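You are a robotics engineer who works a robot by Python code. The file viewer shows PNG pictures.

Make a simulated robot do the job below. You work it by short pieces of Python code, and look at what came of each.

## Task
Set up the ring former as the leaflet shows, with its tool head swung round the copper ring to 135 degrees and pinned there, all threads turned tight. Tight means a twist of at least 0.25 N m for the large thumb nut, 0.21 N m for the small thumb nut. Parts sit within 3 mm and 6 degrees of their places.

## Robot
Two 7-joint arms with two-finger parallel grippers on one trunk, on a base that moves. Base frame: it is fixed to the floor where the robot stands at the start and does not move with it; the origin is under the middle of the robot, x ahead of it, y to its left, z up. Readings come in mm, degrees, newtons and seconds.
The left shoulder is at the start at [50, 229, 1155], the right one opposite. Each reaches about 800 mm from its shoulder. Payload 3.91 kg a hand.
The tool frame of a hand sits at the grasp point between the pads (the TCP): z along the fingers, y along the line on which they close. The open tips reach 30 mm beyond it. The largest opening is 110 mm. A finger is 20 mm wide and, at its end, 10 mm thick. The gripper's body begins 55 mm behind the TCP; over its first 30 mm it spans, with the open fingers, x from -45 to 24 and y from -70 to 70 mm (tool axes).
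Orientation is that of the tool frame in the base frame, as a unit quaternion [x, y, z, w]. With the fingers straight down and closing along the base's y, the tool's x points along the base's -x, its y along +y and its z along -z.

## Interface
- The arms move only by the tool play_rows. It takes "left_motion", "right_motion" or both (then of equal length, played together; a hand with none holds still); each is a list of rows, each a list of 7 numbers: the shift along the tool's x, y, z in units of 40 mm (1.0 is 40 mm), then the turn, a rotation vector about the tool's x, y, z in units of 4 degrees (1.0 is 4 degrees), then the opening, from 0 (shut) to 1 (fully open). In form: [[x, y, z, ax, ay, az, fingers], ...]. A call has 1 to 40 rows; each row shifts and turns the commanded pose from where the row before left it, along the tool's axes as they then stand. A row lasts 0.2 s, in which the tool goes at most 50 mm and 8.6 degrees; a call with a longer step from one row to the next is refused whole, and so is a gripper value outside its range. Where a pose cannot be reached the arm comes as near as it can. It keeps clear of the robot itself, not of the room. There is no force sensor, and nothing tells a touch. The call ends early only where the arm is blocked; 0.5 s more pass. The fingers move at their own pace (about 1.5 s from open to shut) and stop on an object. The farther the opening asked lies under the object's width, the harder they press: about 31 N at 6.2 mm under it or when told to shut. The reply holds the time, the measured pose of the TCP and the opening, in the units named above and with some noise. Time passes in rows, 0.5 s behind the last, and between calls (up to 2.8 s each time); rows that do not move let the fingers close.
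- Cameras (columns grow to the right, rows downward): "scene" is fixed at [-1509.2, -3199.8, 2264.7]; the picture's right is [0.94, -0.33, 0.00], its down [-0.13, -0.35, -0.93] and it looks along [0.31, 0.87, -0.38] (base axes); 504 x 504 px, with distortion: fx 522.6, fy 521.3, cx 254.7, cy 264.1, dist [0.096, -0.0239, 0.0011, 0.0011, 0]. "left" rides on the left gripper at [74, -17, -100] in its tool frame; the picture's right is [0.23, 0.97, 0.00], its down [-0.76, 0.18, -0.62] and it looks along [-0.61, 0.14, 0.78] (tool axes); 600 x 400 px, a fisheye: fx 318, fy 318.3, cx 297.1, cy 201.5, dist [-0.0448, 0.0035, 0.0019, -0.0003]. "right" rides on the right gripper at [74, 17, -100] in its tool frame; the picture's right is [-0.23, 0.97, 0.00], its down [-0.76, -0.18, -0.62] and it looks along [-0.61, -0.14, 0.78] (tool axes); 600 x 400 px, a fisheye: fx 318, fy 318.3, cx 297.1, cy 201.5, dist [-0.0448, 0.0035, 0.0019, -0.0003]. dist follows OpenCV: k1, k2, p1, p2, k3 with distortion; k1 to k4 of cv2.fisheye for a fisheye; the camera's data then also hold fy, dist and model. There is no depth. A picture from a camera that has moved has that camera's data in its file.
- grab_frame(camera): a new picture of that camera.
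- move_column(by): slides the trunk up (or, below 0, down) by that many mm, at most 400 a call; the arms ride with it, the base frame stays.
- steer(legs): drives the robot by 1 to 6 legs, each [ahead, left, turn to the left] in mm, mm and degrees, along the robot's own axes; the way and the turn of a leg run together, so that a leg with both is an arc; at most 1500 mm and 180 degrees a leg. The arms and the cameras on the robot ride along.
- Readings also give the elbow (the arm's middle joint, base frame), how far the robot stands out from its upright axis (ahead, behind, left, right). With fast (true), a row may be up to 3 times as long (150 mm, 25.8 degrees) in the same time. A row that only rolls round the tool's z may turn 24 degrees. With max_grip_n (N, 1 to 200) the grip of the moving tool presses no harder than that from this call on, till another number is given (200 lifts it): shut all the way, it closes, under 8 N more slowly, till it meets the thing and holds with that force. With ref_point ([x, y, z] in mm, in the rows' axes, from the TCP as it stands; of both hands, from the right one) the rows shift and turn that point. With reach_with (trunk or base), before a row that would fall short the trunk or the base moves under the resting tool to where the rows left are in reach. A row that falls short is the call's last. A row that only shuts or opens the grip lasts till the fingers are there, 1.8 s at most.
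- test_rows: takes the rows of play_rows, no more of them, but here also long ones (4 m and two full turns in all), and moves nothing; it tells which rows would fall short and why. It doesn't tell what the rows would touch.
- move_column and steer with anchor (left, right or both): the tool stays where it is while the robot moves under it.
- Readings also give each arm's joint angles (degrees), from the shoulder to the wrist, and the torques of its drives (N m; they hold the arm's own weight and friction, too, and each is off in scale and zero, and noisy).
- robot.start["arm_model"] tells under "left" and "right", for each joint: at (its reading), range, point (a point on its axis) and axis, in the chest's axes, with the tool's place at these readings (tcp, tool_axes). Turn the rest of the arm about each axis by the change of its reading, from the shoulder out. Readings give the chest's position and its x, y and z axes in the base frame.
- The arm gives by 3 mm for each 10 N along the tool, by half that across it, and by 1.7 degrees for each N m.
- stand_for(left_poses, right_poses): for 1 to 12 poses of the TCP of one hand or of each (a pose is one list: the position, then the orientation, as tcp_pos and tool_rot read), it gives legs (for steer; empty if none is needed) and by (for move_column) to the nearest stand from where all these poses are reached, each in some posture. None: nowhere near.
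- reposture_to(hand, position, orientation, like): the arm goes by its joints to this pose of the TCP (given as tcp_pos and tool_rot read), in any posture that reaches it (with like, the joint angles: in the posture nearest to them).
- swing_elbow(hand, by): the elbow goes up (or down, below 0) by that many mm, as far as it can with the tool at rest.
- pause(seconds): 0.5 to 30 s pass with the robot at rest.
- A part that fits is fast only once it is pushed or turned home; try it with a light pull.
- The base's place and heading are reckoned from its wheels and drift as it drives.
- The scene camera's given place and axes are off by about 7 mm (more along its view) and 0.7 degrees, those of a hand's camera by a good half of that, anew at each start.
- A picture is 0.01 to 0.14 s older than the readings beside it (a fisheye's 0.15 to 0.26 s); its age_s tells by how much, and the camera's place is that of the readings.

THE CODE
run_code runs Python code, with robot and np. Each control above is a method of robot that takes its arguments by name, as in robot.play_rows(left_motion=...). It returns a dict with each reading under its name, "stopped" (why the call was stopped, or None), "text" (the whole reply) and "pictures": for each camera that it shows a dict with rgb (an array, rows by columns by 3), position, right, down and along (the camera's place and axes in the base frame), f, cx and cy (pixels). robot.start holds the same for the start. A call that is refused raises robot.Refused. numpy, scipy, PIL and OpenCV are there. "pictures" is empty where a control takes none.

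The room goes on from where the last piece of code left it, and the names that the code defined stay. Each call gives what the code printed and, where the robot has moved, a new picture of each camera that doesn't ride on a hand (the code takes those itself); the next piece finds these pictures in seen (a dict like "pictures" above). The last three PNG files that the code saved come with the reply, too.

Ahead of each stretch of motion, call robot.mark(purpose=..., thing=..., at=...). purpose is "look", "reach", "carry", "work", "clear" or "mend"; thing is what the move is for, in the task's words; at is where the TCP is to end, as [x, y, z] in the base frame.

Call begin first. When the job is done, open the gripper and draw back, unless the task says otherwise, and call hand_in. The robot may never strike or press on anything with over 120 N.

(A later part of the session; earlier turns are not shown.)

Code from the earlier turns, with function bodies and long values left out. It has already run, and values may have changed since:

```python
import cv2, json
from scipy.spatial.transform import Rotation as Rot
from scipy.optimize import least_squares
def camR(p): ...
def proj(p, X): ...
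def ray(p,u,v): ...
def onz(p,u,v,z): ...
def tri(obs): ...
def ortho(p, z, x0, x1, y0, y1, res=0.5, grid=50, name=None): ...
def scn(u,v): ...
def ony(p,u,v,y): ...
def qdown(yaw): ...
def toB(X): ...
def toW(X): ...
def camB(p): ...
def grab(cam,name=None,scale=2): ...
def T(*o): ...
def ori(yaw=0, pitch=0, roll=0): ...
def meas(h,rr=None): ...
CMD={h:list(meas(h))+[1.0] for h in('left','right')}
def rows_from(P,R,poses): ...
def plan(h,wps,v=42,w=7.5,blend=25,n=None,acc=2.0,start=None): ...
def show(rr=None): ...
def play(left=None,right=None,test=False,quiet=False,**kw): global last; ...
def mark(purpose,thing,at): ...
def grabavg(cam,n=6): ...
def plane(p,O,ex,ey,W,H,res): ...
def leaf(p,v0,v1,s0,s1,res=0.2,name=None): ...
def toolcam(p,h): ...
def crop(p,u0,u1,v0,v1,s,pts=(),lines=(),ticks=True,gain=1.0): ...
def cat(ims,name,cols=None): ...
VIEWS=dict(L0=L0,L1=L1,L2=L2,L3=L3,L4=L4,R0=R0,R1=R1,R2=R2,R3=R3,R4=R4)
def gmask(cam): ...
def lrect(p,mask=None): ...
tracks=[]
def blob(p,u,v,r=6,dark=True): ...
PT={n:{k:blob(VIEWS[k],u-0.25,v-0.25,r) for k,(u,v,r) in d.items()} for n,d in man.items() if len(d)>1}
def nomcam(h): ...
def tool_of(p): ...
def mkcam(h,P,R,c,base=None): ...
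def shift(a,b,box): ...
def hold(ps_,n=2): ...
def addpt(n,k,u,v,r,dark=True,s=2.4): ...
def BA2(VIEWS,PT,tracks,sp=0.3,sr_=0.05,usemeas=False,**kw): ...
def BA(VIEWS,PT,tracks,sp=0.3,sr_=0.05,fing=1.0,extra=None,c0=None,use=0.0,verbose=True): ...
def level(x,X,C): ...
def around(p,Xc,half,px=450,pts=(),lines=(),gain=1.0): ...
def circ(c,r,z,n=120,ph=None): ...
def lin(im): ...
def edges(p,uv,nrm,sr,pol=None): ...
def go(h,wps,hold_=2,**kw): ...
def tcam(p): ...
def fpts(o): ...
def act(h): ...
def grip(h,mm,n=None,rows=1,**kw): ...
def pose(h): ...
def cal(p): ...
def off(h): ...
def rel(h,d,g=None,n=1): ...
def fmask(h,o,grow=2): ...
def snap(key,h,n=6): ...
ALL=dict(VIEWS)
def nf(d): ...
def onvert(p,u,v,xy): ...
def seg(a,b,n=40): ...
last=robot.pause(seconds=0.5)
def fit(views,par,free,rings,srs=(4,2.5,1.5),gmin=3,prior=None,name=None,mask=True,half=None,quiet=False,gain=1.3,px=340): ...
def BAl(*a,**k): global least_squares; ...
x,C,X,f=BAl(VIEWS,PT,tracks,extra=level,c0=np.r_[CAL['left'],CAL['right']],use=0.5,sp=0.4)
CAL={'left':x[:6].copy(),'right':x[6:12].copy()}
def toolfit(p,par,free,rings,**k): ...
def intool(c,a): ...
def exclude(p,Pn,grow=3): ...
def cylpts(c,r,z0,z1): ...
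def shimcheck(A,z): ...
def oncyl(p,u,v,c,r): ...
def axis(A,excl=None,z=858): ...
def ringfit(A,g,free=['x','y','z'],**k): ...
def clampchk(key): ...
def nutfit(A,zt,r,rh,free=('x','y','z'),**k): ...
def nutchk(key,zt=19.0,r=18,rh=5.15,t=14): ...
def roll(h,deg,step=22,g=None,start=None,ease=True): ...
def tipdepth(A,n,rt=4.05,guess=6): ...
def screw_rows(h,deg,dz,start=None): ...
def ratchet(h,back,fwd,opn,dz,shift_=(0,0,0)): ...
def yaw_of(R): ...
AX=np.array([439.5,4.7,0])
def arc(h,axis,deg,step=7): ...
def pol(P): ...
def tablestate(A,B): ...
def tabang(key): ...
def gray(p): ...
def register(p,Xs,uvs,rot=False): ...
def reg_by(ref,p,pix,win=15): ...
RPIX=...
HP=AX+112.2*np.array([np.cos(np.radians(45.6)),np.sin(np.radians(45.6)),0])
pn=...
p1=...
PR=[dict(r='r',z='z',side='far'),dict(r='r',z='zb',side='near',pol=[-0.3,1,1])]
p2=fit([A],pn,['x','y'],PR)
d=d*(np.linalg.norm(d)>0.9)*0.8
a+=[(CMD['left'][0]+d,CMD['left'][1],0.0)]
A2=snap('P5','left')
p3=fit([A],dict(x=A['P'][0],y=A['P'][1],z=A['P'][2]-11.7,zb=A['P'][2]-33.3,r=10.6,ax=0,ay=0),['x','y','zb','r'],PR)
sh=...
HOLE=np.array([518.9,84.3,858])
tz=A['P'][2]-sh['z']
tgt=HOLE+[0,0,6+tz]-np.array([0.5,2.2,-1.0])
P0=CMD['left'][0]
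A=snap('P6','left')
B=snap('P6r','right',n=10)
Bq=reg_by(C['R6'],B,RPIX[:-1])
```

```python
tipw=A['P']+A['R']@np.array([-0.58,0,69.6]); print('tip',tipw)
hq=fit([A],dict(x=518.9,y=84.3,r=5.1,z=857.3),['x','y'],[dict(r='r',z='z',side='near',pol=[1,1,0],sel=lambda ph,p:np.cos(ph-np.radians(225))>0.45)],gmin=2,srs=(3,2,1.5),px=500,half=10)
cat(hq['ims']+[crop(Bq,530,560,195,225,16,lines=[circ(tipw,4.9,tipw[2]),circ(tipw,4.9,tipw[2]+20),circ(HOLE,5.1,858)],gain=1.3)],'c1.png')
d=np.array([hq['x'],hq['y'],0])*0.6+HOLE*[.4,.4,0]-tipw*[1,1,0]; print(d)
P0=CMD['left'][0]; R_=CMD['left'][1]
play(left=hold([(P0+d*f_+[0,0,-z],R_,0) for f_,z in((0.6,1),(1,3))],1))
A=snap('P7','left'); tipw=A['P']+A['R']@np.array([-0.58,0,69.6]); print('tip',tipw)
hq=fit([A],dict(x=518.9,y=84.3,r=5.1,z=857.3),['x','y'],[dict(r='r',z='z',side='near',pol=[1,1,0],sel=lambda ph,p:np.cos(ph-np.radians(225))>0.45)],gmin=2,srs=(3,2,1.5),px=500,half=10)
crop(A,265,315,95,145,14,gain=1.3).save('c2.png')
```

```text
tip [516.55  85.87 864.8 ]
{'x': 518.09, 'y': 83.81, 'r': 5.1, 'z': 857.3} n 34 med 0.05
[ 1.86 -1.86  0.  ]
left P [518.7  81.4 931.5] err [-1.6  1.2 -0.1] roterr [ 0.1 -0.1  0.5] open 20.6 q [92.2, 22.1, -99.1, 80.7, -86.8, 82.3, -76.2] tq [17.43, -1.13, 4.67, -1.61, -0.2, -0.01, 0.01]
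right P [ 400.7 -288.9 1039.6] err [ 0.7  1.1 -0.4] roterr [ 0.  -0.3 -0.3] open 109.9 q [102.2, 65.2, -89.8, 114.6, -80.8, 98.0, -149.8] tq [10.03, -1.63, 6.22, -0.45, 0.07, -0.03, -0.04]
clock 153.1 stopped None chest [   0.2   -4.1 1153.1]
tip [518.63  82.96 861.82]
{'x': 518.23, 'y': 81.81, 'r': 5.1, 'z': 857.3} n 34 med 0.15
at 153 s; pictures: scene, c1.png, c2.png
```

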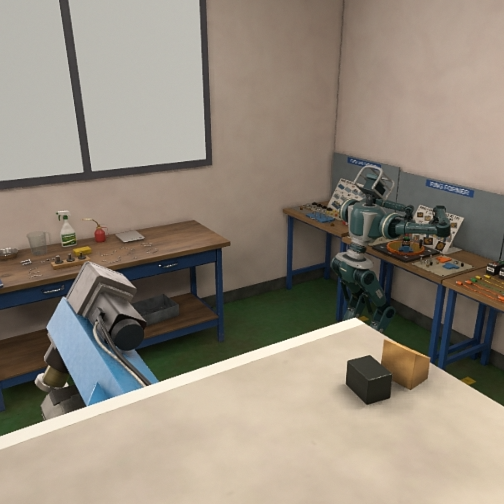

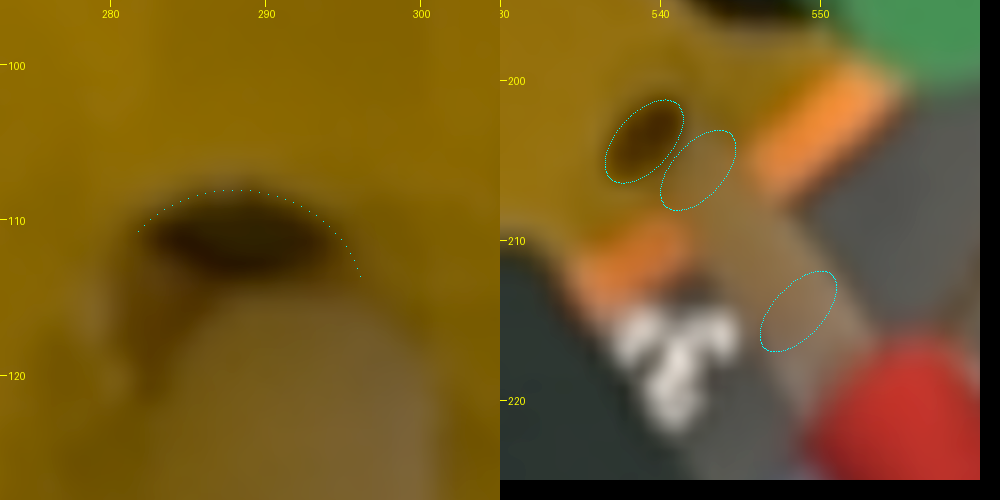

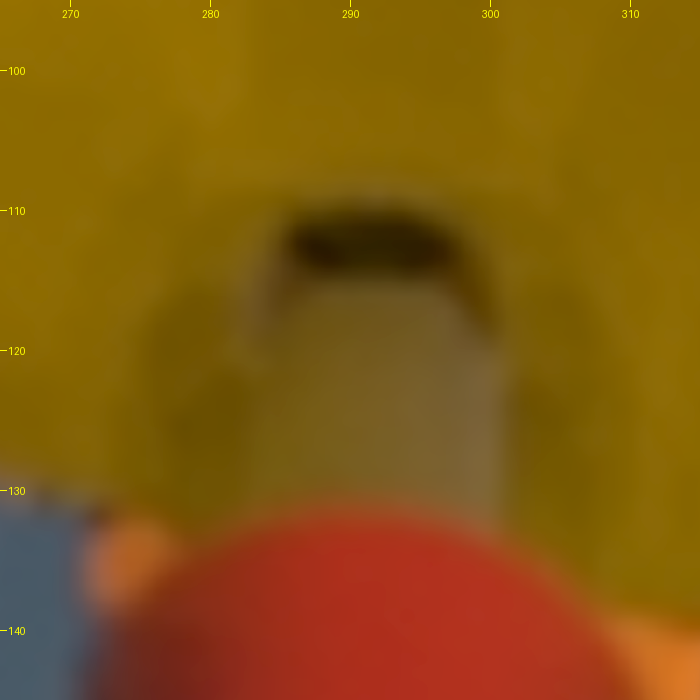

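```python
P0=CMD['left'][0]; R_=CMD['left'][1]; d=np.array([-0.3,-0.6,0])
mark('work','red pin',[519,84.3,893])
play(left=hold([(P0+d+[0,0,-z],R_,0) for z in(2,5,9,13,16)],1))
A=snap('P8','left'); print(A['P'])
if meas('left')[0][2]-CMD['left'][0][2]<1.5:
    P0=CMD['left'][0]; d=np.array([-0.4,0.4,0])
    play(left=hold([(P0+d+[0,0,-z],R_,0) for z in(3,6,9,12,15)],1))
    A=snap('P9','left'); print(A['P'])
crop(A,230,350,70,230,4.5,gain=1.2).save('c1.png')
```

```text
left P [519.1  81.8 914.5] err [-0.8  2.1 -1.1] roterr [0.5 0.  0.5] open 20.6 q [90.7, 21.6, -99.9, 80.0, -87.9, 81.0, -76.2] tq [18.08, -2.75, 4.6, -1.47, -0.11, -0.6, -0.03]
right P [ 400.5 -288.7 1039.8] err [ 0.5  1.3 -0.2] roterr [ 0.  -0.3 -0.3] open 109.9 q [102.2, 65.2, -89.8, 114.6, -80.8, 98.0, -149.8] tq [10.03, -1.69, 5.98, -0.13, 0.0, -0.01, -0.09]
clock 154.4 stopped None chest [   0.1   -3.9 1153.1]
[518.67  82.27 914.34]
left P [517.7  83.  908.4] err [-1.9  2.9  7.8] roterr [ 0.6 -0.1  0.6] open 20.6 q [89.8, 21.4, -100.9, 79.4, -88.3, 79.6, -76.5] tq [11.02, -2.94, 1.98, -1.97, -0.37, -1.22, 0.0]
right P [ 401.1 -291.5 1040.3] err [ 1.1 -1.5  0.3] roterr [ 0.  -0.5 -0.3] open 109.9 q [101.7, 65.3, -90.0, 114.8, -81.2, 97.4, -149.8] tq [9.56, -1.26, 5.99, -0.17, -0.01, -0.07, -0.07]
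clock 155.7 stopped None chest [  -2.2   -3.2 1157.3]
[517.63  83.34 907.72]
at 156 s; pictures: scene, c1.png
```

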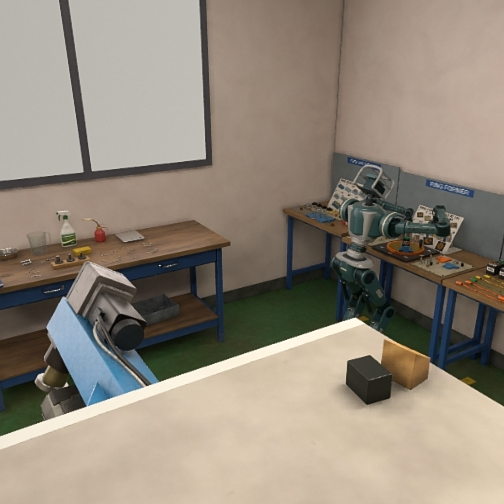

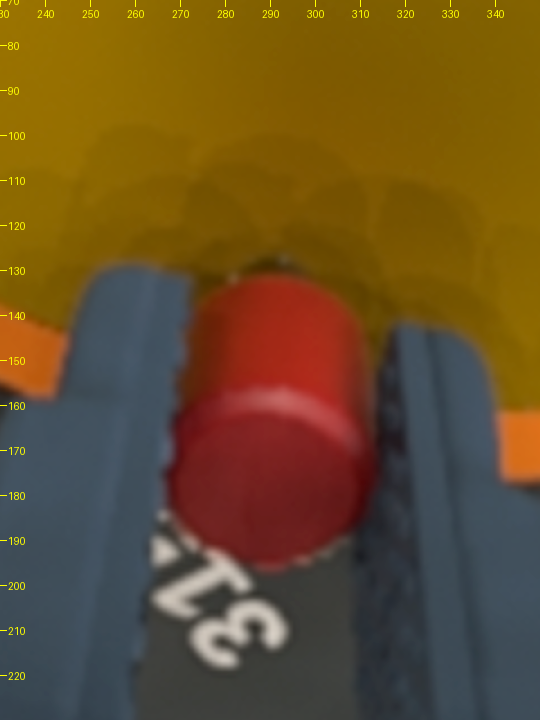

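```python
Bref=reg_by(C['R6'],cal(ALL['P1r']),RPIX)
HEADPIX=[(518.5,84,920),(543,69,920),(523,98,920),(479,100,876),(548,123,876),(513,146,876),(526,135,933),(574,101,933)]
def table_turn(B):
    Bq=reg_by(C['R6'],B,[RPIX[i] for i in(0,1,2,3,4,6,7,8,9,10)])
    p0=np.array([q[:2] for q in HEADPIX],np.float32); Xs=np.array([onz(Bref,*q) for q in HEADPIX]); g=proj(Bq,Xs).astype(np.float32)
    p1,st,_=cv2.calcOpticalFlowPyrLK(gray(Bref),gray(B),p0,g.copy(),winSize=(11,11),maxLevel=1,flags=cv2.OPTFLOW_USE_INITIAL_FLOW)
    f=lambda x:((proj(Bq,(Xs-AX)@Rot.from_euler('z',x[0],degrees=True).as_matrix().T+AX)-p1)/0.2).ravel()
    s=least_squares(f,[0.],loss='cauchy'); return round(float(s.x[0]),2)
print('turn',table_turn(snap('tmp','right',n=8)))
mark('mend','red pin',[518,85,893])
tc=np.array([-0.707,0.707,0])
play(left=hold(rel('left',tc*2+[0,0,4.5],n=2),1))
print('turn',table_turn(snap('tmp','right',n=8)))
for i in range(3):
    play(left=hold(rel('left',tc*1.8,n=2),1),quiet=True)
    e=meas('left')[0]-CMD['left'][0]; tt=table_turn(snap('tmp','right',n=8)); print(meas('left')[0],e,last['left_joint torques'],'turn',tt)
    if meas('left')[0][2]<906.8 or tt>0.45: break
```

```text
reg [-0.05  0.27  0.74  0.04  0.   -0.04] res 0.11
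reg [-0.5   0.59  0.85  0.03  0.02 -0.01] res 0.08
turn -0.11
left P [516.4  83.7 903.4] err [-1.8  2.2 -1.7] roterr [ 0.2 -0.3  0.4] open 20.6 q [89.7, 22.0, -101.1, 80.6, -88.8, 78.9, -76.0] tq [18.6, -0.91, 4.59, -1.4, 0.25, 0.5, -0.13]
right P [ 401.9 -290.5 1039.5] err [ 1.9 -0.5 -0.5] roterr [ 0.  -0.3 -0.3] open 109.9 q [101.8, 65.3, -90.0, 114.8, -81.2, 97.5, -149.8] tq [10.31, -2.32, 5.76, -0.03, 0.0, -0.11, -0.09]
clock 156.5 stopped None chest [   0.9   -2.9 1155.6]
reg [-0.34  0.13  1.11  0.   -0.01  0.04] res 0.08
turn 0.21
reg [-0.29  0.17  1.3   0.01 -0.02  0.05] res 0.07
[516.86  83.05 903.5 ] [-0.01  0.33 -1.58] [17.08, 0.57, 3.94, -0.89, 0.07, 1.02, -0.06] turn 0.3
at 157 s; pictures: scene
```

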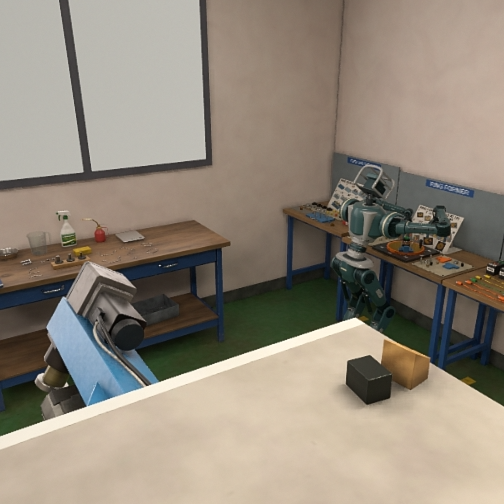

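```python
mark('work','red pin',[518,84.5,892])
P0=CMD['left'][0]; R_=CMD['left'][1]; d=-tc*2.6
play(left=hold([(P0+d+[0,0,-z],R_,0) for z in(2,5,8,11,13)],1))
A=snap('P10','left'); print(A['P'])
p3=fit([A],dict(x=A['P'][0],y=A['P'][1],z=A['P'][2]-11.7,zb=A['P'][2]-34.3,r=10.79,ax=0,ay=0),['x','y'],PR); print(intool(A,p3))
B=snap('P10r','right',n=8)
cat([crop(A,230,350,70,230,4.5,gain=1.2),around(B,HOLE+[0,0,15],30,720,gain=1.3)],'c1.png')
```

```text
left P [517.7  83.4 895.3] err [-1.1  2.5  3.2] roterr [ 0.2 -0.2 -0. ] open 20.6 q [88.7, 21.7, -101.4, 79.7, -89.3, 78.2, -76.8] tq [13.97, -1.52, 3.4, -1.98, -0.26, -0.19, -0.07]
right P [ 399.6 -289.5 1038.7] err [-0.4  0.5 -1.3] roterr [ 0.  -0.5 -0.3] open 109.9 q [101.7, 65.3, -90.0, 114.8, -81.2, 97.4, -149.8] tq [9.39, -1.43, 6.13, -0.39, -0.01, -0.07, -0.1]
clock 158.5 stopped None chest [  -0.3   -2.4 1156.1]
[517.8   83.94 894.93]
{'x': 519.0, 'y': 84.18, 'z': 883.23, 'zb': 860.63, 'r': 10.79, 'ax': 0.0, 'ay': 0.0} n 53 med 0.23
(array([-0.97, -0.66, 11.71]), array([-0., -0., -1.]))
at 159 s; pictures: scene, c1.png
```

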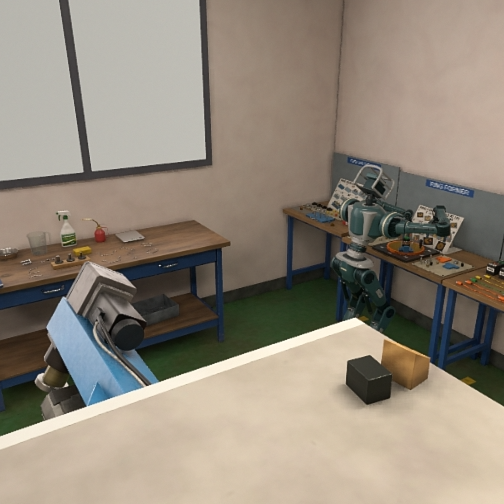

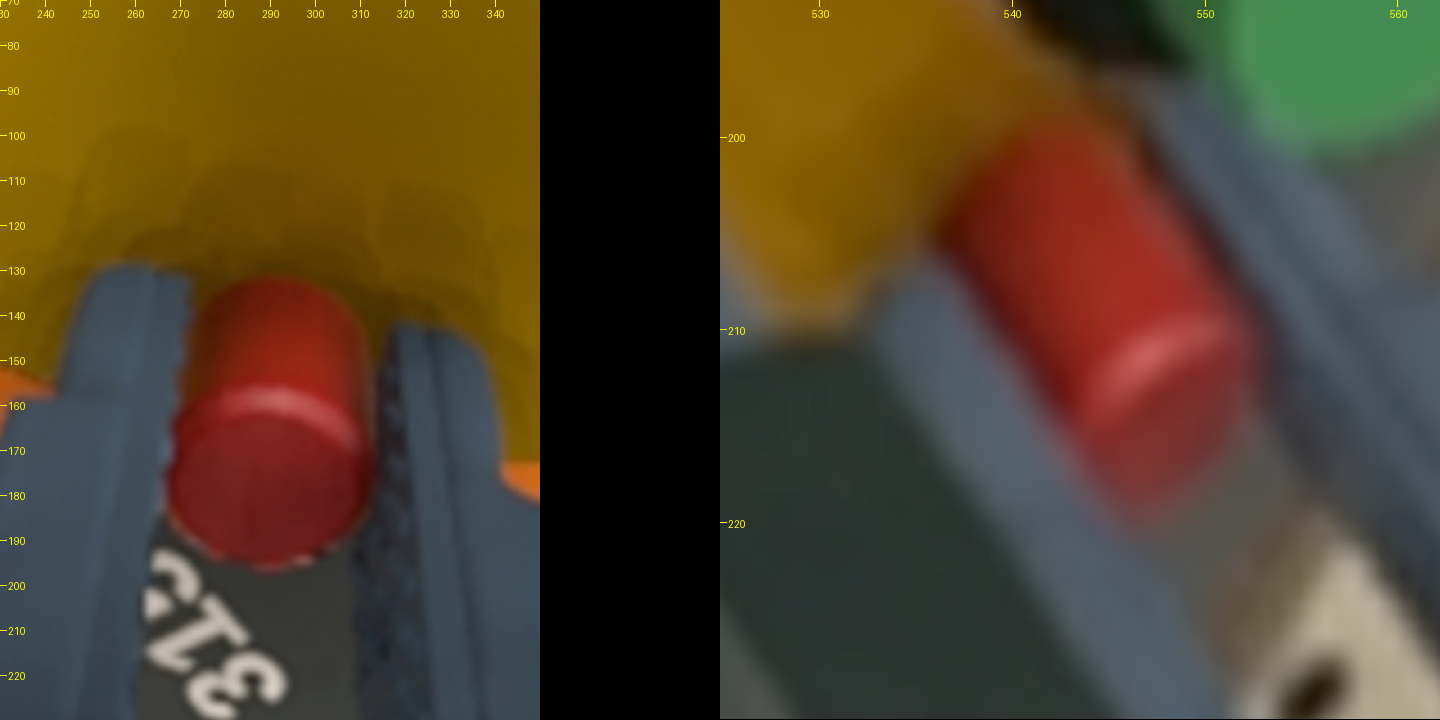

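```python
Bq=reg_by(C['R6'],B,[RPIX[i] for i in(0,1,2,3,4,6,7,8,9,10)])
Hc=AX+112.2*np.array([np.cos(np.radians(45.6)),np.sin(np.radians(45.6)),0])
q=fit([Bq],dict(x=Hc[0],y=Hc[1],zb=859,z=884,r=10.5),['zb','z'],[dict(r='r',z='zb',side='near',pol=[-0.2,1,0]),dict(r='r',z='z',side='far',pol=[-1,1,1])],gmin=1,srs=(2,1.5),mask=False,px=600,name='c1.png')
R1c=C['R1']
q=fit([R1c,C['A1'],C['L0'],cal(ALL['P2'])],dict(x=441,y=269,zb=864,z=887,r=10.5),['zb','z','x','y'],[dict(r='r',z='zb',side='near',pol=[-0.2,1,1]),dict(r='r',z='z',side='far',pol=[-1,1,1])],gmin=1,srs=(2,1.5))
```

```text
reg [ 0.96 -0.03  1.7  -0.01 -0.04  0.03] res 0.07
{'x': 518.0, 'y': 84.86, 'zb': 860.94, 'z': 884.61, 'r': 10.5} n 66 med 0.12
{'x': 440.92, 'y': 269.1, 'zb': 864.83, 'z': 887.78, 'r': 10.5} n 292 med 0.2
at 159 s; pictures: c1.png
```

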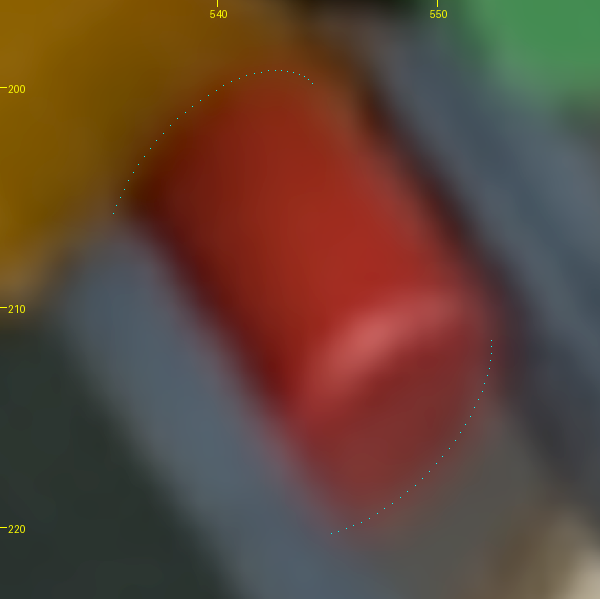

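```python
play(left=hold(rel('left',[0,0,-3],n=2),1))
B2=snap('P11r','right',n=8); Bq=reg_by(C['R6'],B2,[RPIX[i] for i in(0,1,2,3,4,6,7,8,9,10)])
PRr=[dict(r='r',z='zb',side='near',pol=[-0.2,1,0]),dict(r='r',z='z',side='far',pol=[-1,1,1])]
q=fit([Bq],dict(x=Hc[0],y=Hc[1],zb=860,z=884,r=10.5),['zb','z'],PRr,gmin=1,srs=(2,1.5),mask=False)
P,R,g=CMD['left']
mark('clear','red pin',P+[0,0,50])
play(left=[(P+[0,0,6],R,g),(P+[0,0,6],R,36/110)],quiet=True)
A=snap('P12','left'); B3=snap('P12r','right',n=8); Bq=reg_by(C['R6'],B3,[RPIX[i] for i in(0,1,2,3,4,6,7,8,9,10)])
q=fit([Bq],dict(x=Hc[0],y=Hc[1],zb=860,z=884,r=10.5),['zb','z'],PRr,gmin=1,srs=(2,1.5),mask=False,px=600)
p3=fit([A],dict(x=Hc[0],y=Hc[1],z=883.2,zb=860.6,r=10.79),['x','y'],PR,px=600)
cat(q['ims']+p3['ims'],'c1.png')
```

```text
left P [517.6  83.4 895.3] err [-1.2  2.5  6.2] roterr [ 0.2 -0.3 -0. ] open 20.6 q [88.6, 21.6, -101.4, 79.6, -89.3, 78.2, -76.8] tq [11.67, -1.94, 1.56, -1.5, -0.31, -0.51, -0.12]
right P [ 399.1 -289.5 1038.8] err [-0.9  0.5 -1.2] roterr [ 0.  -0.5 -0.3] open 109.9 q [101.7, 65.3, -90.0, 114.8, -81.2, 97.4, -149.8] tq [9.96, -1.36, 6.0, -0.64, 0.01, -0.1, -0.03]
clock 159.2 stopped None chest [  -0.7   -2.4 1156.1]
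reg [ 1.04 -0.12  1.53 -0.01 -0.04  0.02] res 0.09
{'x': 518.0, 'y': 84.86, 'zb': 860.74, 'z': 884.62, 'r': 10.5} n 70 med 0.11
reg [ 0.47 -0.28  1.9   0.   -0.02 -0.  ] res 0.08
{'x': 518.0, 'y': 84.86, 'zb': 860.76, 'z': 884.1, 'r': 10.5} n 88 med 0.13
{'x': 518.87, 'y': 84.39, 'z': 883.2, 'zb': 860.6, 'r': 10.79} n 85 med 0.33
at 160 s; pictures: scene, c1.png
```

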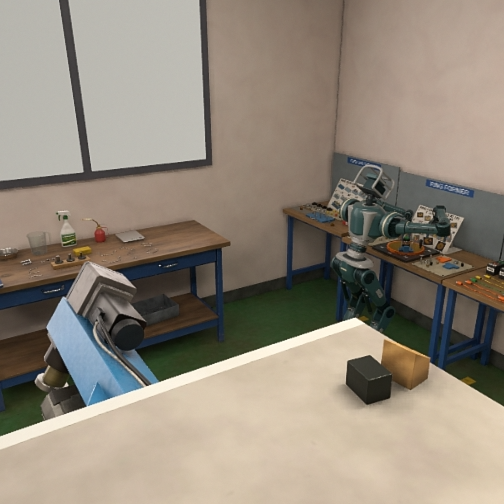

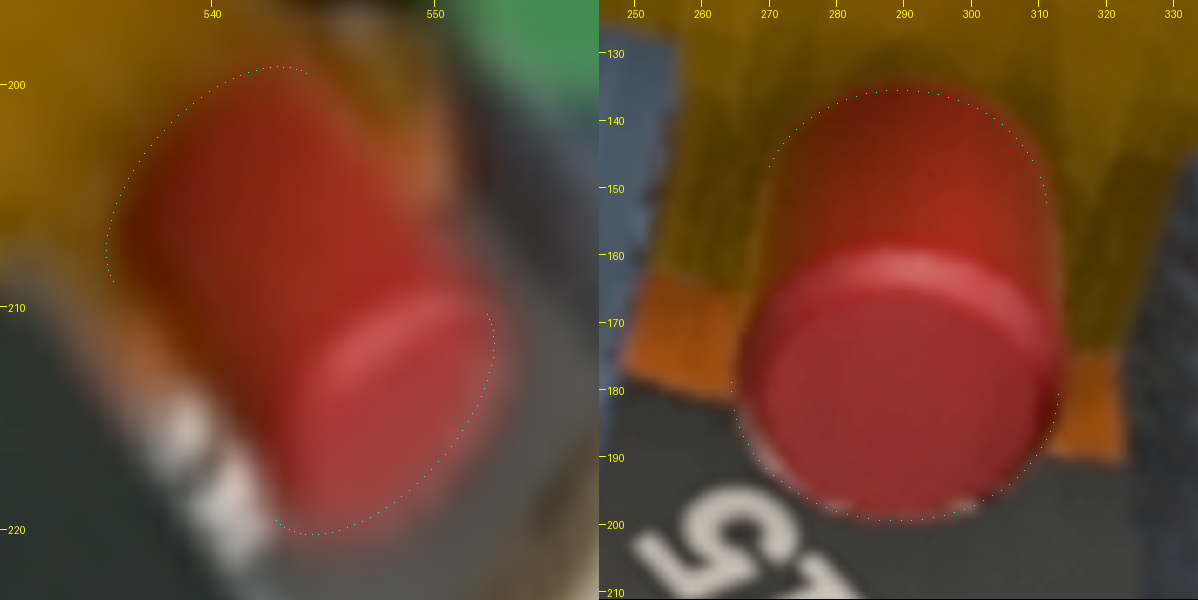

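```python
HA=np.radians(-134.33); EA=np.array([np.cos(HA),np.sin(HA),0]); EL=np.array([-np.sin(HA),np.cos(HA),0])
def hd_(a,l,z): return AX+a*EA+l*EL+[0,0,z]
TG=np.array([hd_(a,l,z) for a,l in((96.9,35.5),(96.9,-35.5),(45,16.7),(45,-16.7)) for z in(880,945)])
body=np.array([[x,y,z] for x in(-45,24) for y in(-70,70) for z in(-55,-120)]+[[x,y,30] for x in(-10,10) for y in(-32,32)]+[[100,-17,-100],[95,-17,-85]])
mk_=fmask('left',42,6); best=[]
rng=np.random.default_rng(0)
for i in range(40000):
    P=rng.uniform([300,120,920],[400,260,1020]); ypr=rng.uniform([-35,0,-35],[10,30,0]); R=ori(*ypr)
    W=P+body@R.T
    if W[:,1].min()<125 or W[:,2].min()<900 or R[2,2]>-0.84: continue
    c=mkcam('left',P,R,CAL['left']); uv=proj(c,TG)
    if uv.min()<15 or uv[:,1].max()>380 or not mk_[uv[:,1].astype(int),uv[:,0].astype(int)].all(): continue
    if c['position'][0]>345: continue
    best.append((np.linalg.norm(TG.mean(0)-c['position']),P.round(),ypr.round(),c['position'].round(),uv.min(0).round(),uv.max(0).round()))
best.sort(key=lambda b:b[0])
for b in best[:8]: print(b)
B=cal(ALL['P1r']); Bq=Bref
for n in('bl1','bl2','bl3','or1','or2','or3','or4','rol1'): print(n,X[n])
print([onz(Bq,u/2.4,v/2.4,838.5).round(1) for u,v in[(441,193),(514,195),(405,302),(554,312),(418,170),(546,174),(380,326),(587,341),(379,274),(589,283)]])
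crop(Bq,140,380,0,230,5,gain=1.1).save('c1.png')
```

```text
(np.float64(297.9732278318501), array([382., 174., 941.]), array([ -6.,   4., -23.]), array([ 300.,  209., 1037.]), array([30., 41.]), array([119., 148.]))
(np.float64(302.7194624241909), array([351., 182., 942.]), array([  8.,   2., -23.]), array([ 266.,  198., 1041.]), array([22., 18.]), array([112., 117.]))
(np.float64(303.00546276021225), array([390., 177., 943.]), array([ -8.,  10., -24.]), array([ 301.,  218., 1031.]), array([39., 34.]), array([125., 141.]))
(np.float64(303.3002193145331), array([361., 174., 943.]), array([ -1.,  10., -24.]), array([ 267.,  206., 1029.]), array([39., 38.]), array([128., 144.]))
(np.float64(303.40770213099887), array([351., 184., 949.]), array([  7.,   9., -20.]), array([ 256.,  195., 1038.]), array([16., 17.]), array([106., 123.]))
(np.float64(303.5276500633231), array([360., 172., 949.]), array([  0.,  20., -25.]), array([ 252.,  203., 1017.]), array([52., 20.]), array([140., 127.]))
(np.float64(304.3778759661121), array([379., 171., 951.]), array([ -5.,  13., -27.]), array([ 284.,  213., 1031.]), array([58., 25.]), array([146., 130.]))
(np.float64(305.1922855219818), array([353., 180., 955.]), array([  4.,   2., -19.]), array([ 270.,  195., 1056.]), array([21., 35.]), array([111., 137.]))
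bl1 [ 426.05 -410.41  839.75]
bl2 [ 425.81 -376.66  842.18]
bl3 [ 480.43 -430.85  839.41]
or1 [ 486.28 -302.91  837.08]
or2 [ 557.57 -301.39  837.86]
or3 [ 504.03 -247.86  838.19]
or4 [ 537.   -247.25  837.9 ]
rol1 [ 376.5  -253.21  845.39]
[array([ 426.2, -410.5,  838.5]), array([ 426.4, -377.6,  838.5]), array([ 480.3, -431.4,  838.5]), array([ 481.6, -359.2,  838.5]), array([ 415.5, -420.9,  838.5]), array([ 416.4, -364. ,  838.5]), array([ 493.8, -446.1,  838.5]), array([ 495.3, -343.7,  838.5]), array([ 466.1, -443.6,  838.5]), array([ 465.9, -343.7,  838.5])]
at 160 s; pictures: c1.png
```

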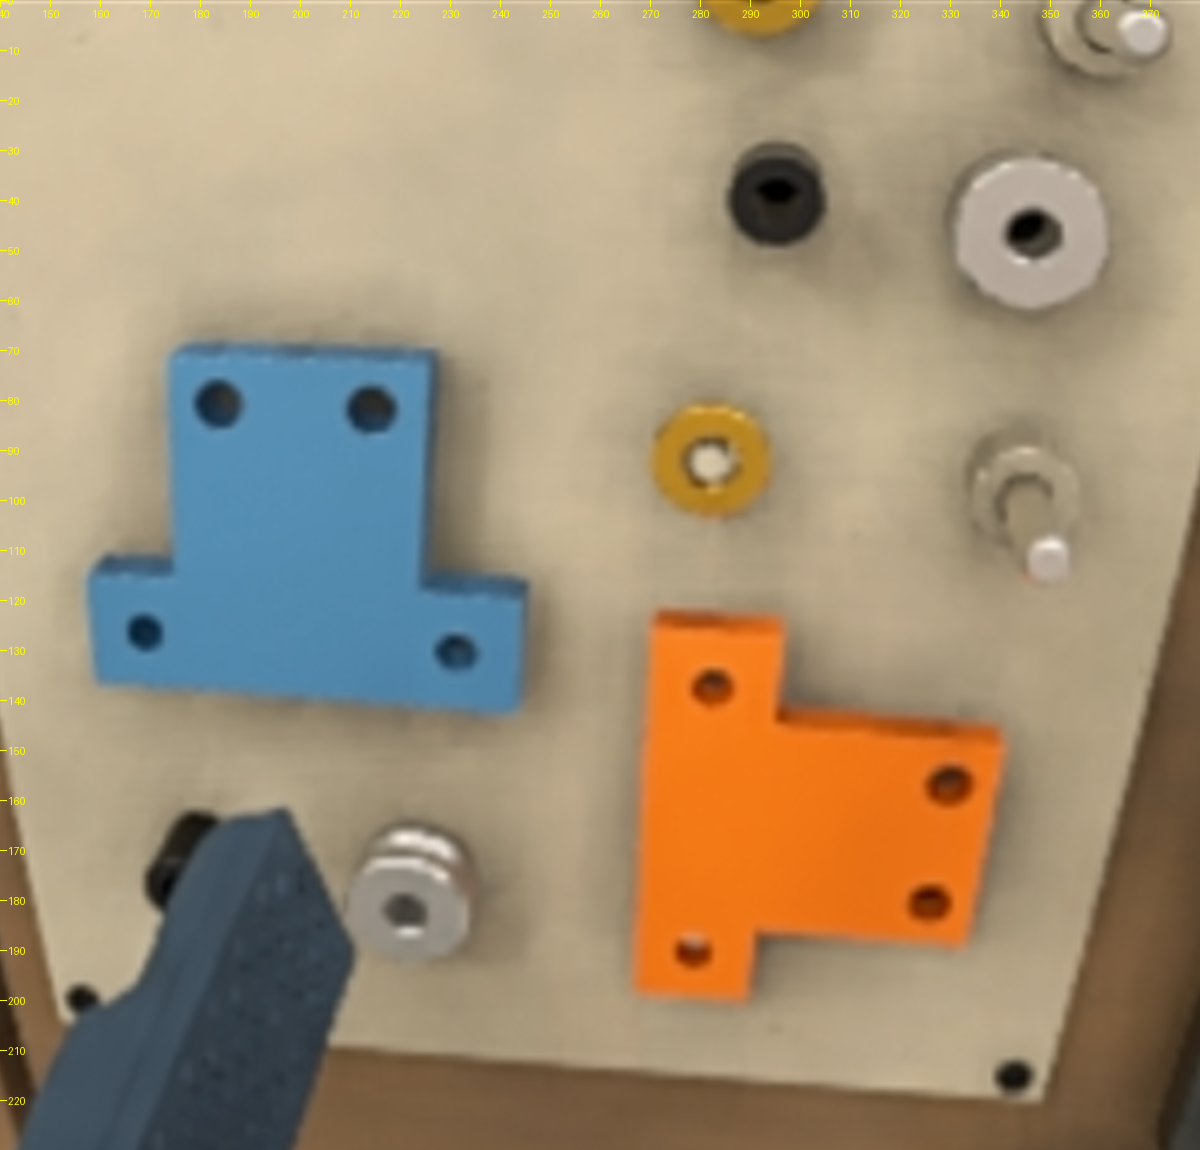

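```python
P0=CMD['left'][0]
a=plan('left',[(P0+[0,0,45],ori(40),42),([450,150,955],ori(20,3,-10),42),([370,176,946],ori(-5,6,-24),42)],blend=20,n=11)
b=plan('right',[([445,-385,945],ori(2),82),([451,-395,905],ori(-1),78)],blend=20,n=11)
t=play(a,b,test=True)
if 'every row' in t['text']:
    mark('reach','blue plate',[452,-394.5,860])
    play(hold(a),hold(b))
    A=snap('O1','left',n=12); B=snap('BP1','right')
    crop(A,0,220,0,200,5,gain=1.2).save('c1.png'); crop(B,100,500,0,260,3.5).save('c2.png')
```

```text
11 rows; every row is in reach
left P [369.1 177.7 946.1] err [-0.9  1.7  0.1] roterr [ 0.2 -0.2  0.1] open 41.6 q [86.6, 67.2, -94.1, 126.6, -85.4, 62.3, -129.4] tq [10.54, -0.84, 4.53, -0.63, 0.07, -0.23, -0.07]
right P [ 451.8 -396.   904.1] err [ 0.8 -1.  -0.9] roterr [ 0.1 -0.1  0.1] open 77.9 q [85.8, 68.8, -95.9, 96.0, -92.6, 80.2, -151.7] tq [10.97, 0.8, 6.38, 0.7, -0.06, 0.02, -0.05]
clock 162.7 stopped None chest [  -0.5   -2.2 1156.4]
at 163 s; pictures: scene, c1.png, c2.png
```

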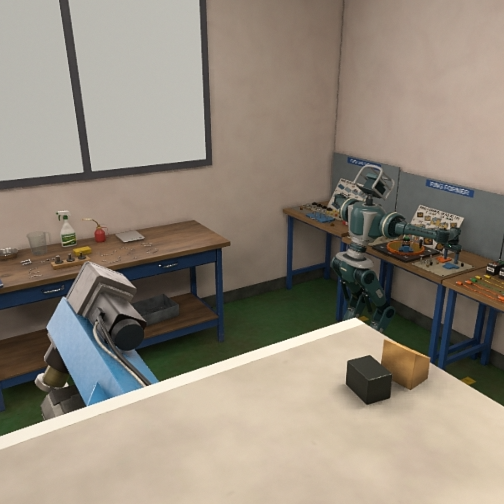

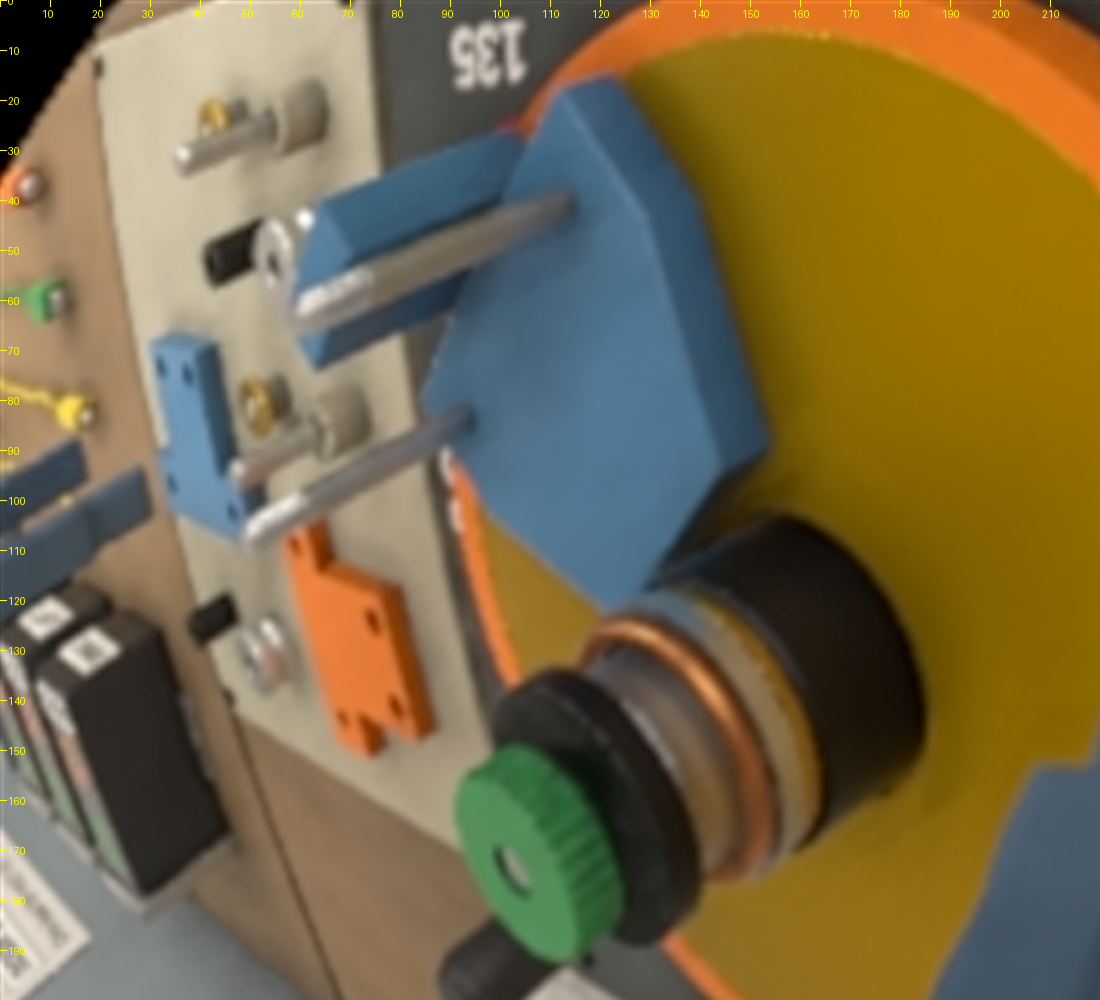

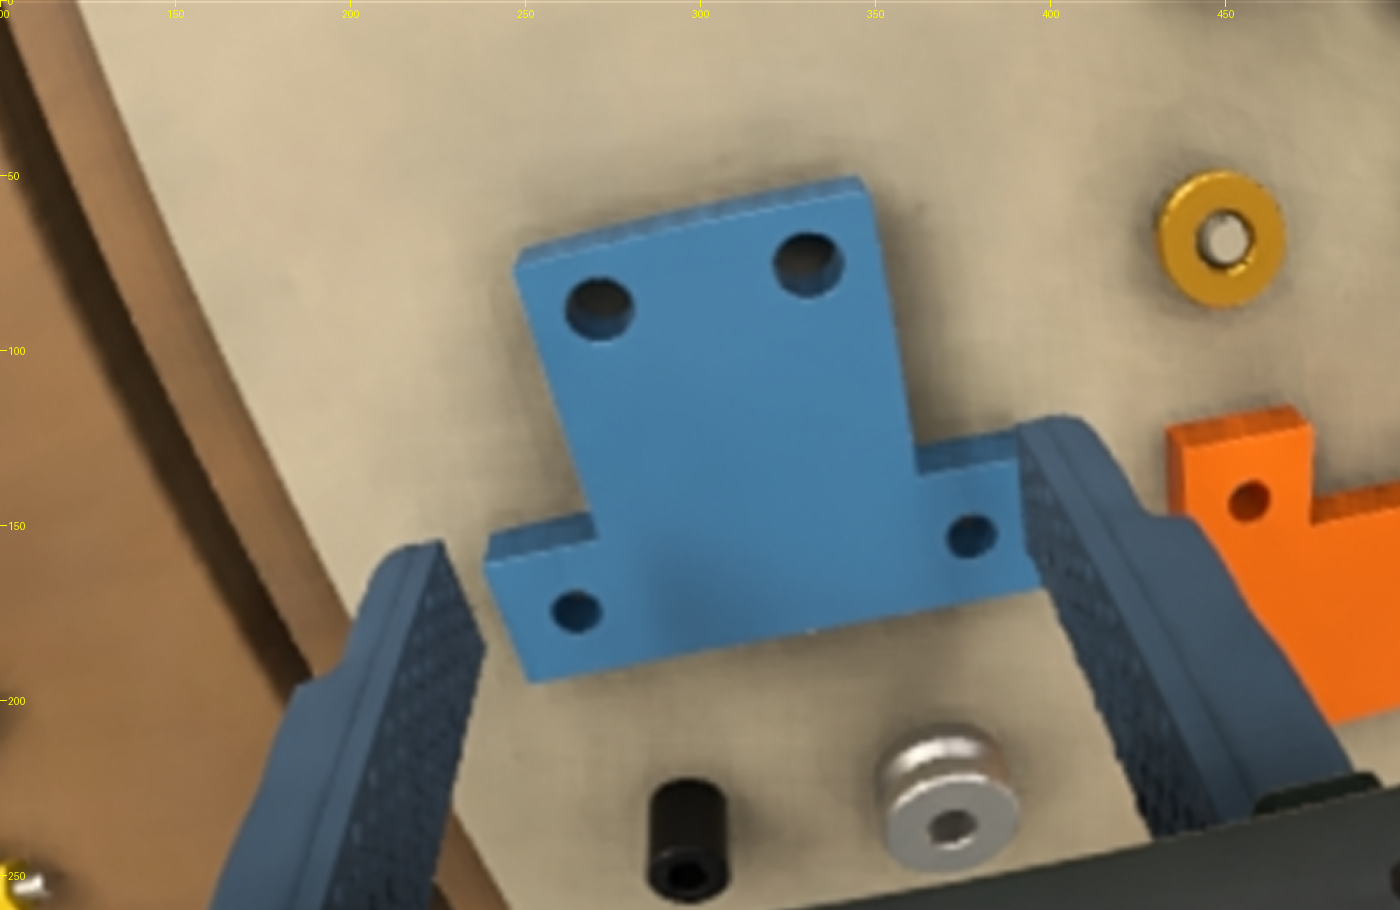

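```python
def cpt(n,k,u,v,z,r,pol=(1,1,1),c=None,**kw):
    c=c or cal(ALL[k]); P=onz(c,u,v,z)
    q=fit([c],dict(x=P[0],y=P[1],z=z,r=r),['x','y','r'],[dict(r='r',z='z',pol=list(pol))],gmin=1,srs=(2.5,1.5),mask=False,quiet=True,prior=dict(r=0.5),**kw)
    PT.setdefault(n,{})[k]=proj(c,[q['x'],q['y'],z]); return q
for k_ in('O1','BP1','P12r','P1'): VIEWS[k_]=ALL[k_]
def s35(u,v): return 100+u/3.5,v/3.5
for n,uv,r_ in[('bl1',(600,308),5),('bl2',(808,264),5),('bl3',(576,611),4.5),('bl4',(971,536),4.5),('or1',(1249,500),4.5)]:
    q=cpt(n,'BP1',*s35(*uv),839,r_); print(n,np.round([q['x'],q['y'],q['r']],2))
for k_ in('R6','P12r'):
  for n,uv,r_ in[('bl1',(441,193),5),('bl2',(514,195),5),('bl3',(405,302),4.5),('bl4',(554,312),4.5),('or1',(677,329),4.5),('or2',(668,455),4.5),('or3',(791,376),5),('or4',(781,432),5)]:
    q=cpt(n,k_,uv[0]/2.4,uv[1]/2.4,839,r_)
for n in('tr_fl','b_fr','tl_fr'):
    PT[n]['P12r']=blob(ALL['P12r'],*proj(cal(ALL['P12r']),X[n]),{'tr_fl':6,'b_fr':5,'tl_fr':3.5}[n])
for n,r_ in(('b_fl',8),('tl_fr',7),('b_nl',6),('tl_nr',6)): PT[n]['P1']=blob(ALL['P1'],*proj(cal(ALL['P1']),X[n]),r_)
for n in('or3','or4','bl1','bl2','bl4','or1','or2'):
    Xn=X[n] if n in X else np.array([481.6,-359.2,838.5]); print(n,proj(A,Xn),blob(A,*proj(A,Xn),2.8))
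cat([crop(A,50,80,45,75,16),crop(A,40,70,90,120,16),crop(A,90,120,158,188,16),crop(cal(ALL['P12r']),512,542,118,148,16),crop(cal(ALL['P12r']),558,588,85,115,16),crop(cal(ALL['P12r']),547,577,172,202,16)],'c1.png',3)
```

```text
bl1 [ 426.14 -410.79    5.39]
bl2 [ 426.72 -377.52    5.41]
bl3 [ 480.57 -431.38    4.52]
bl4 [ 481.76 -358.8     4.52]
or1 [ 485.06 -303.61    4.45]
or3 [ 75.39 126.47] [ 75.84 124.29]
or4 [ 80.28 143.33] [ 80.86 141.6 ]
bl1 [32.73 75.67] [32.41 73.64]
bl2 [37.07 77.41] [38.85 75.14]
bl4 [ 47.76 104.34] [ 47.91 101.95]
or1 [ 60.28 111.06] [ 62.49 108.86]
or2 [ 69.74 145.6 ] [ 70.1  144.08]
at 163 s; pictures: c1.png
```

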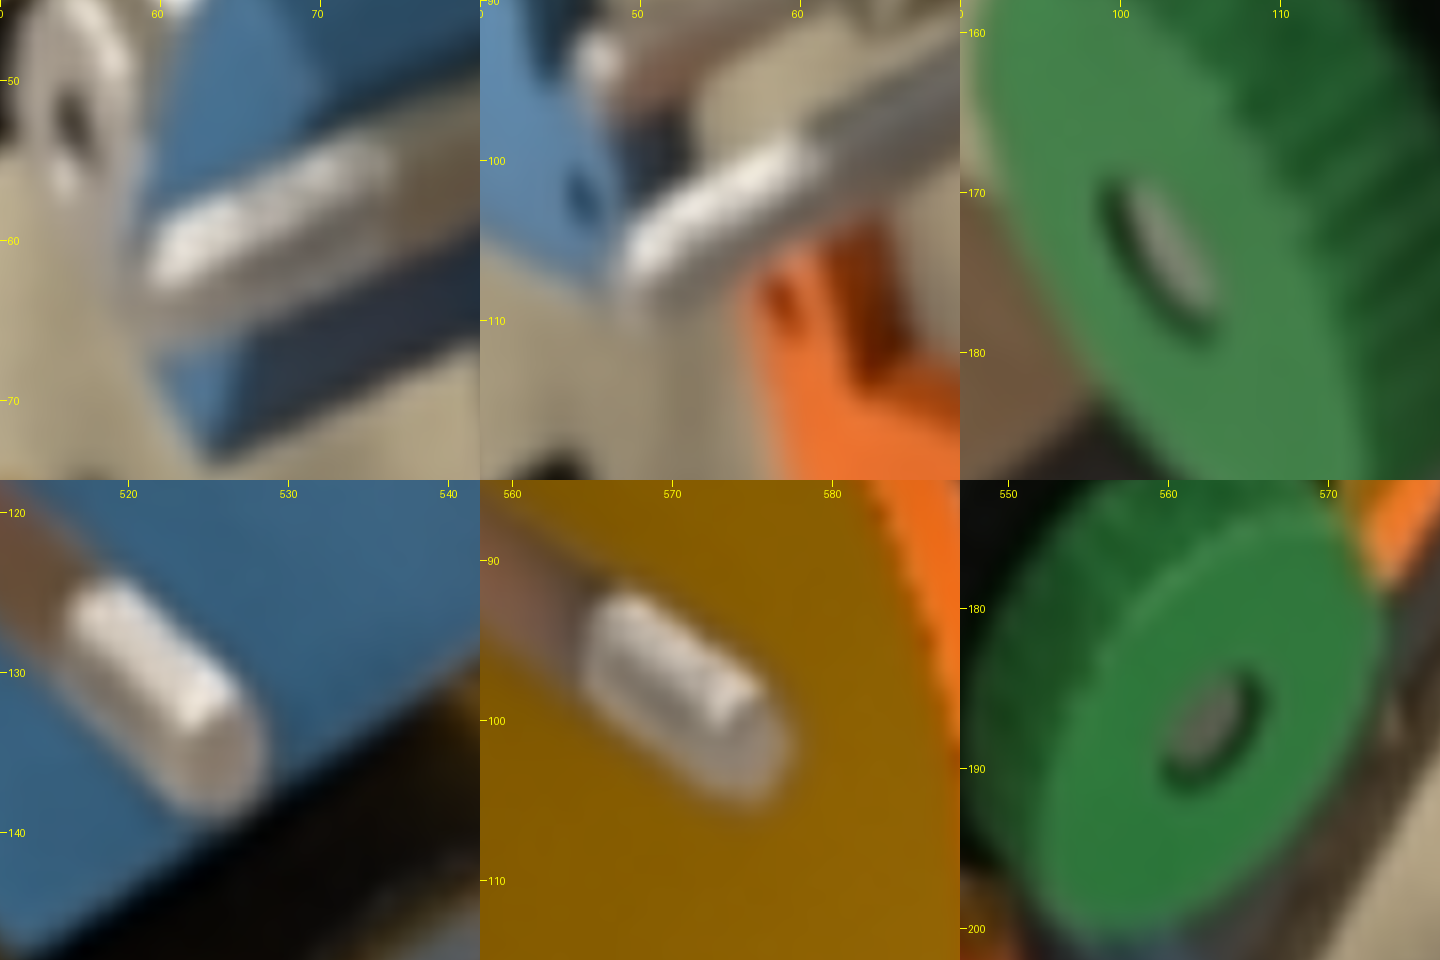

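```python
for n,uv in dict(or3=(75.0,124.2),or4=(79.8,141.5),bl1=(32.3,73.6),bl4=(46.5,102.5),or1=(59.0,108.8),or2=(69.0,143.6),bl2=(37.5,75.0)).items():
    PT[n]['O1']=blob(A,*uv,2.2) if n in('or3','bl1') else np.array(uv)
addpt('S2','O1',59.0,64.2,0,s=1); addpt('S2','P12r',575.6,102.6,0,s=1)
addpt('S1','O1',48.7,108.3,0,s=1); addpt('S1','P12r',526.3,136.2,0,s=1)
cpt('nuthole','O1',102.4,174.4,933.8,5.15,pol=(1,2,1)); addpt('nuthole','O1',102.4,174.4,0,s=1); addpt('nuthole','P12r',562.8,187.7,0,s=1)
VIEWS['N11']=ALL['N11']; q=cpt('nuthole','N11',293,165.5,933.8,5.15,pol=(1,2,1))
addpt('tr_nr','O1',19.8,13.5,2.2,s=1); addpt('tr_nr','R1',195,187,4,s=2)
addpt('tr_fr','O1',46,139.5,2.2,s=1); addpt('tr_fr','R6',375,478,4.5)
def extra2(x,X,C): 
    return np.r_[level(x,X,C),(x[19]-55.85)/0.3,(X['S1'][2]-X['S2'][2])/0.2,(X['S1'][2]-X['stL'][2])/0.2,(X['nuthole'][:2]-X['tip'][:2])/0.2,
       (np.hypot(*(X['S1']-X['tip'])[:2])-np.hypot(*(X['stL']-X['tip'])[:2]))/0.2,(np.hypot(*(X['S2']-X['tip'])[:2])-np.hypot(*(X['stL']-X['tip'])[:2]))/0.2]
x,C,X,f=BAl(VIEWS,PT,tracks,extra=extra2,c0=np.r_[CAL['left'],CAL['right']],use=0.5,sp=0.45,sr_=0.08)
for n in X:
    if 'O1' in PT[n] or 'BP1' in PT[n] or n in('tip','hole','tr_fl','b_fl'): print(n,X[n],{k:(proj(C[k],X[n])-PT[n][k]).round(1).tolist() for k in PT[n] if k in('O1','BP1','P12r')})
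```

```text
cost 145.2 {'leaf': 0.58, 'pts': 0.48, 'fing': 0.44, 'prior': 1.04, 'view': 0.78, 'extra': 0.37}
left [ 3.49  2.79 -4.66  0.24 -0.32 -0.36] [0.28 0.25 0.57 0.06 0.07 0.05]
right [ 2.94 -5.21 -1.32  0.28 -0.6   0.24] [0.32 0.28 0.59 0.06 0.07 0.05]
odo [2.62 1.02 0.25] leaf [634.65  59.95   0.72] fing [ 9.56 56.01 29.57]
L0 [-0.03  0.02 -0.4  -0.02  0.04  0.01]
L1 [-0.19  0.74 -0.13  0.01 -0.04 -0.01]
L2 [ 0.3   0.03  0.54  0.   -0.03 -0.04]
L3 [ 0.7  -0.74  1.46 -0.01  0.04  0.01]
R0 [ 0.04 -0.01 -0.02  0.01 -0.   -0.01]
R1 [-0.02  0.79 -0.09 -0.06 -0.15 -0.09]
R2 [-1.2   0.04 -0.65 -0.13 -0.01  0.03]
R3 [-0.28 -0.82  1.05  0.04  0.01  0.02]
L5 [-0.35  0.24 -0.25 -0.04  0.05 -0.08]
R5 [ 0.01  0.05 -0.52  0.01  0.    0.03]
L6 [-0.34 -0.22  0.56  0.02  0.05 -0.29]
R6 [-0.17 -0.11 -0.31 -0.03  0.02  0.01]
L7 [ 0.12  0.29  0.12  0.03 -0.01 -0.03]
A1 [ 0.04  0.31  0.24  0.04 -0.05  0.04]
A3 [ 1.24 -0.47 -0.14 -0.01  0.03 -0.02]
O1 [ 1.14  0.2   0.01 -0.03 -0.    0.22]
BP1 [-0.04  0.37 -0.13  0.01  0.01  0.01]
P12r [ 0.28 -0.42  1.3   0.   -0.02 -0.03]
P1 [-0.39 -0.2  -0.07 -0.03  0.01  0.11]
N11 [-0.36 -0.11 -0.1  -0.    0.    0.  ]
tr_fl [ 597.03 -213.38  828.58] {'P12r': [0.1, -0.1]}
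b_fl [598.19 166.7  839.21] {}
hole [327.39   3.59 857.78] {}
bl1 [ 426.16 -410.31  839.24] {'BP1': [0.0, 0.1], 'P12r': [-0.1, 0.1], 'O1': [-0.0, -0.2]}
bl2 [ 426.52 -377.18  839.85] {'BP1': [0.0, -0.0], 'P12r': [-0.1, 0.1], 'O1': [-0.1, 0.1]}
bl3 [ 480.66 -430.99  838.78] {'BP1': [0.0, -0.0], 'P12r': [0.0, -0.0]}
or1 [ 485.8  -302.81  837.85] {'BP1': [0.0, -0.0], 'P12r': [-0.0, 0.0], 'O1': [0.1, 0.2]}
or2 [ 557.93 -301.39  837.38] {'P12r': [0.0, -0.2], 'O1': [0.1, 0.1]}
or3 [ 504.47 -247.92  837.43] {'P12r': [0.0, -0.1], 'O1': [-0.0, 0.0]}
or4 [ 537.4  -247.19  837.36] {'P12r': [-0.1, 0.0], 'O1': [-0.1, -0.1]}
tip [439.62   4.82 934.28] {}
bl4 [ 481.15 -358.6   839.88] {'BP1': [-0.0, -0.0], 'P12r': [-0.1, 0.1], 'O1': [-0.0, -0.1]}
S2 [345.15 -38.31 931.92] {'O1': [-0.1, 0.1], 'P12r': [0.1, -0.1]}
S1 [396.14 -89.66 932.01] {'O1': [0.2, 0.1], 'P12r': [0.1, -0.0]}
nuthole [439.57   4.83 935.21] {'O1': [0.1, -0.0], 'P12r': [-0.1, 0.3]}
tr_nr [ 300.27 -470.86  829.25] {'O1': [0.0, 0.0]}
tr_fr [ 598.37 -466.58  831.39] {'O1': [-0.0, 0.0]}
at 163 s; pictures: none, as the robot has not moved
```

```python
CAL={'left':x[:6].copy(),'right':x[6:12].copy()}
OREF=C['O1']
B=cal(ALL['BP1'])
hs=[onz(B,*PT[n]['BP1'],839.3) for n in('bl1','bl2','bl3','bl4')]; print(np.array(hs), B['P'], yaw_of(B['R']))
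cen=(hs[0]+hs[1])/2*0.53+(hs[2]+hs[3])/2*0.47
d=np.array([cen[0],cen[1],861.0])-B['P']; print(d)
go('right',[(CMD['right'][0]+d,None,70)],v=16,hold_=1)
B=snap('BP2','right'); print(B['P'])
def holes(B,guess,z,r,pol=(1,1,1)):
    out=[]
    for g,r_ in zip(guess,r):
        q=fit([B],dict(x=g[0],y=g[1],z=z,r=r_),['x','y','r'],[dict(r='r',z='z',pol=list(pol))],gmin=1,srs=(4,2.5,1.5),quiet=True,prior=dict(r=0.5)); out.append([q['x'],q['y'],z,q['r']])
    return np.array(out)
h2=holes(B,hs[:2],839.3,[5.4,5.4]); print(h2, (h2[:,:3]-B['P'])@B['R'])
crop(B,170,450,30,250,4).save('c1.png')
```

```text
[[ 426.19 -410.71  839.3 ]
 [ 426.78 -377.54  839.3 ]
 [ 480.48 -431.26  839.3 ]
 [ 481.68 -358.88  839.3 ]] [ 451.84 -396.    904.38] -0.9150985862970881
[  0.3    1.43 -43.38]
left P [369.4 177.8 946.1] err [-0.6  1.8  0.1] roterr [ 0.2 -0.1  0.2] open 41.6 q [86.6, 67.2, -94.1, 126.5, -85.4, 62.4, -129.3] tq [10.49, -0.28, 4.23, -0.87, 0.08, -0.31, -0.09]
right P [ 452.1 -393.6  861.8] err [ 0.8 -0.   0.2] roterr [-0.  -0.1  0.1] open 69.5 q [81.0, 67.2, -97.4, 94.0, -94.8, 74.5, -151.5] tq [10.52, 1.28, 6.12, 0.85, 0.07, -0.08, -0.01]
clock 164.5 stopped None chest [  -0.4   -2.2 1156.4]
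[ 453.   -393.77  861.67]
[[ 427.55 -410.47  839.3     5.39]
 [ 428.07 -377.27  839.3     5.45]] [[ 25.25 -17.12  22.3 ]
 [ 25.24  16.09  22.34]]
at 165 s; pictures: scene, c1.png
```

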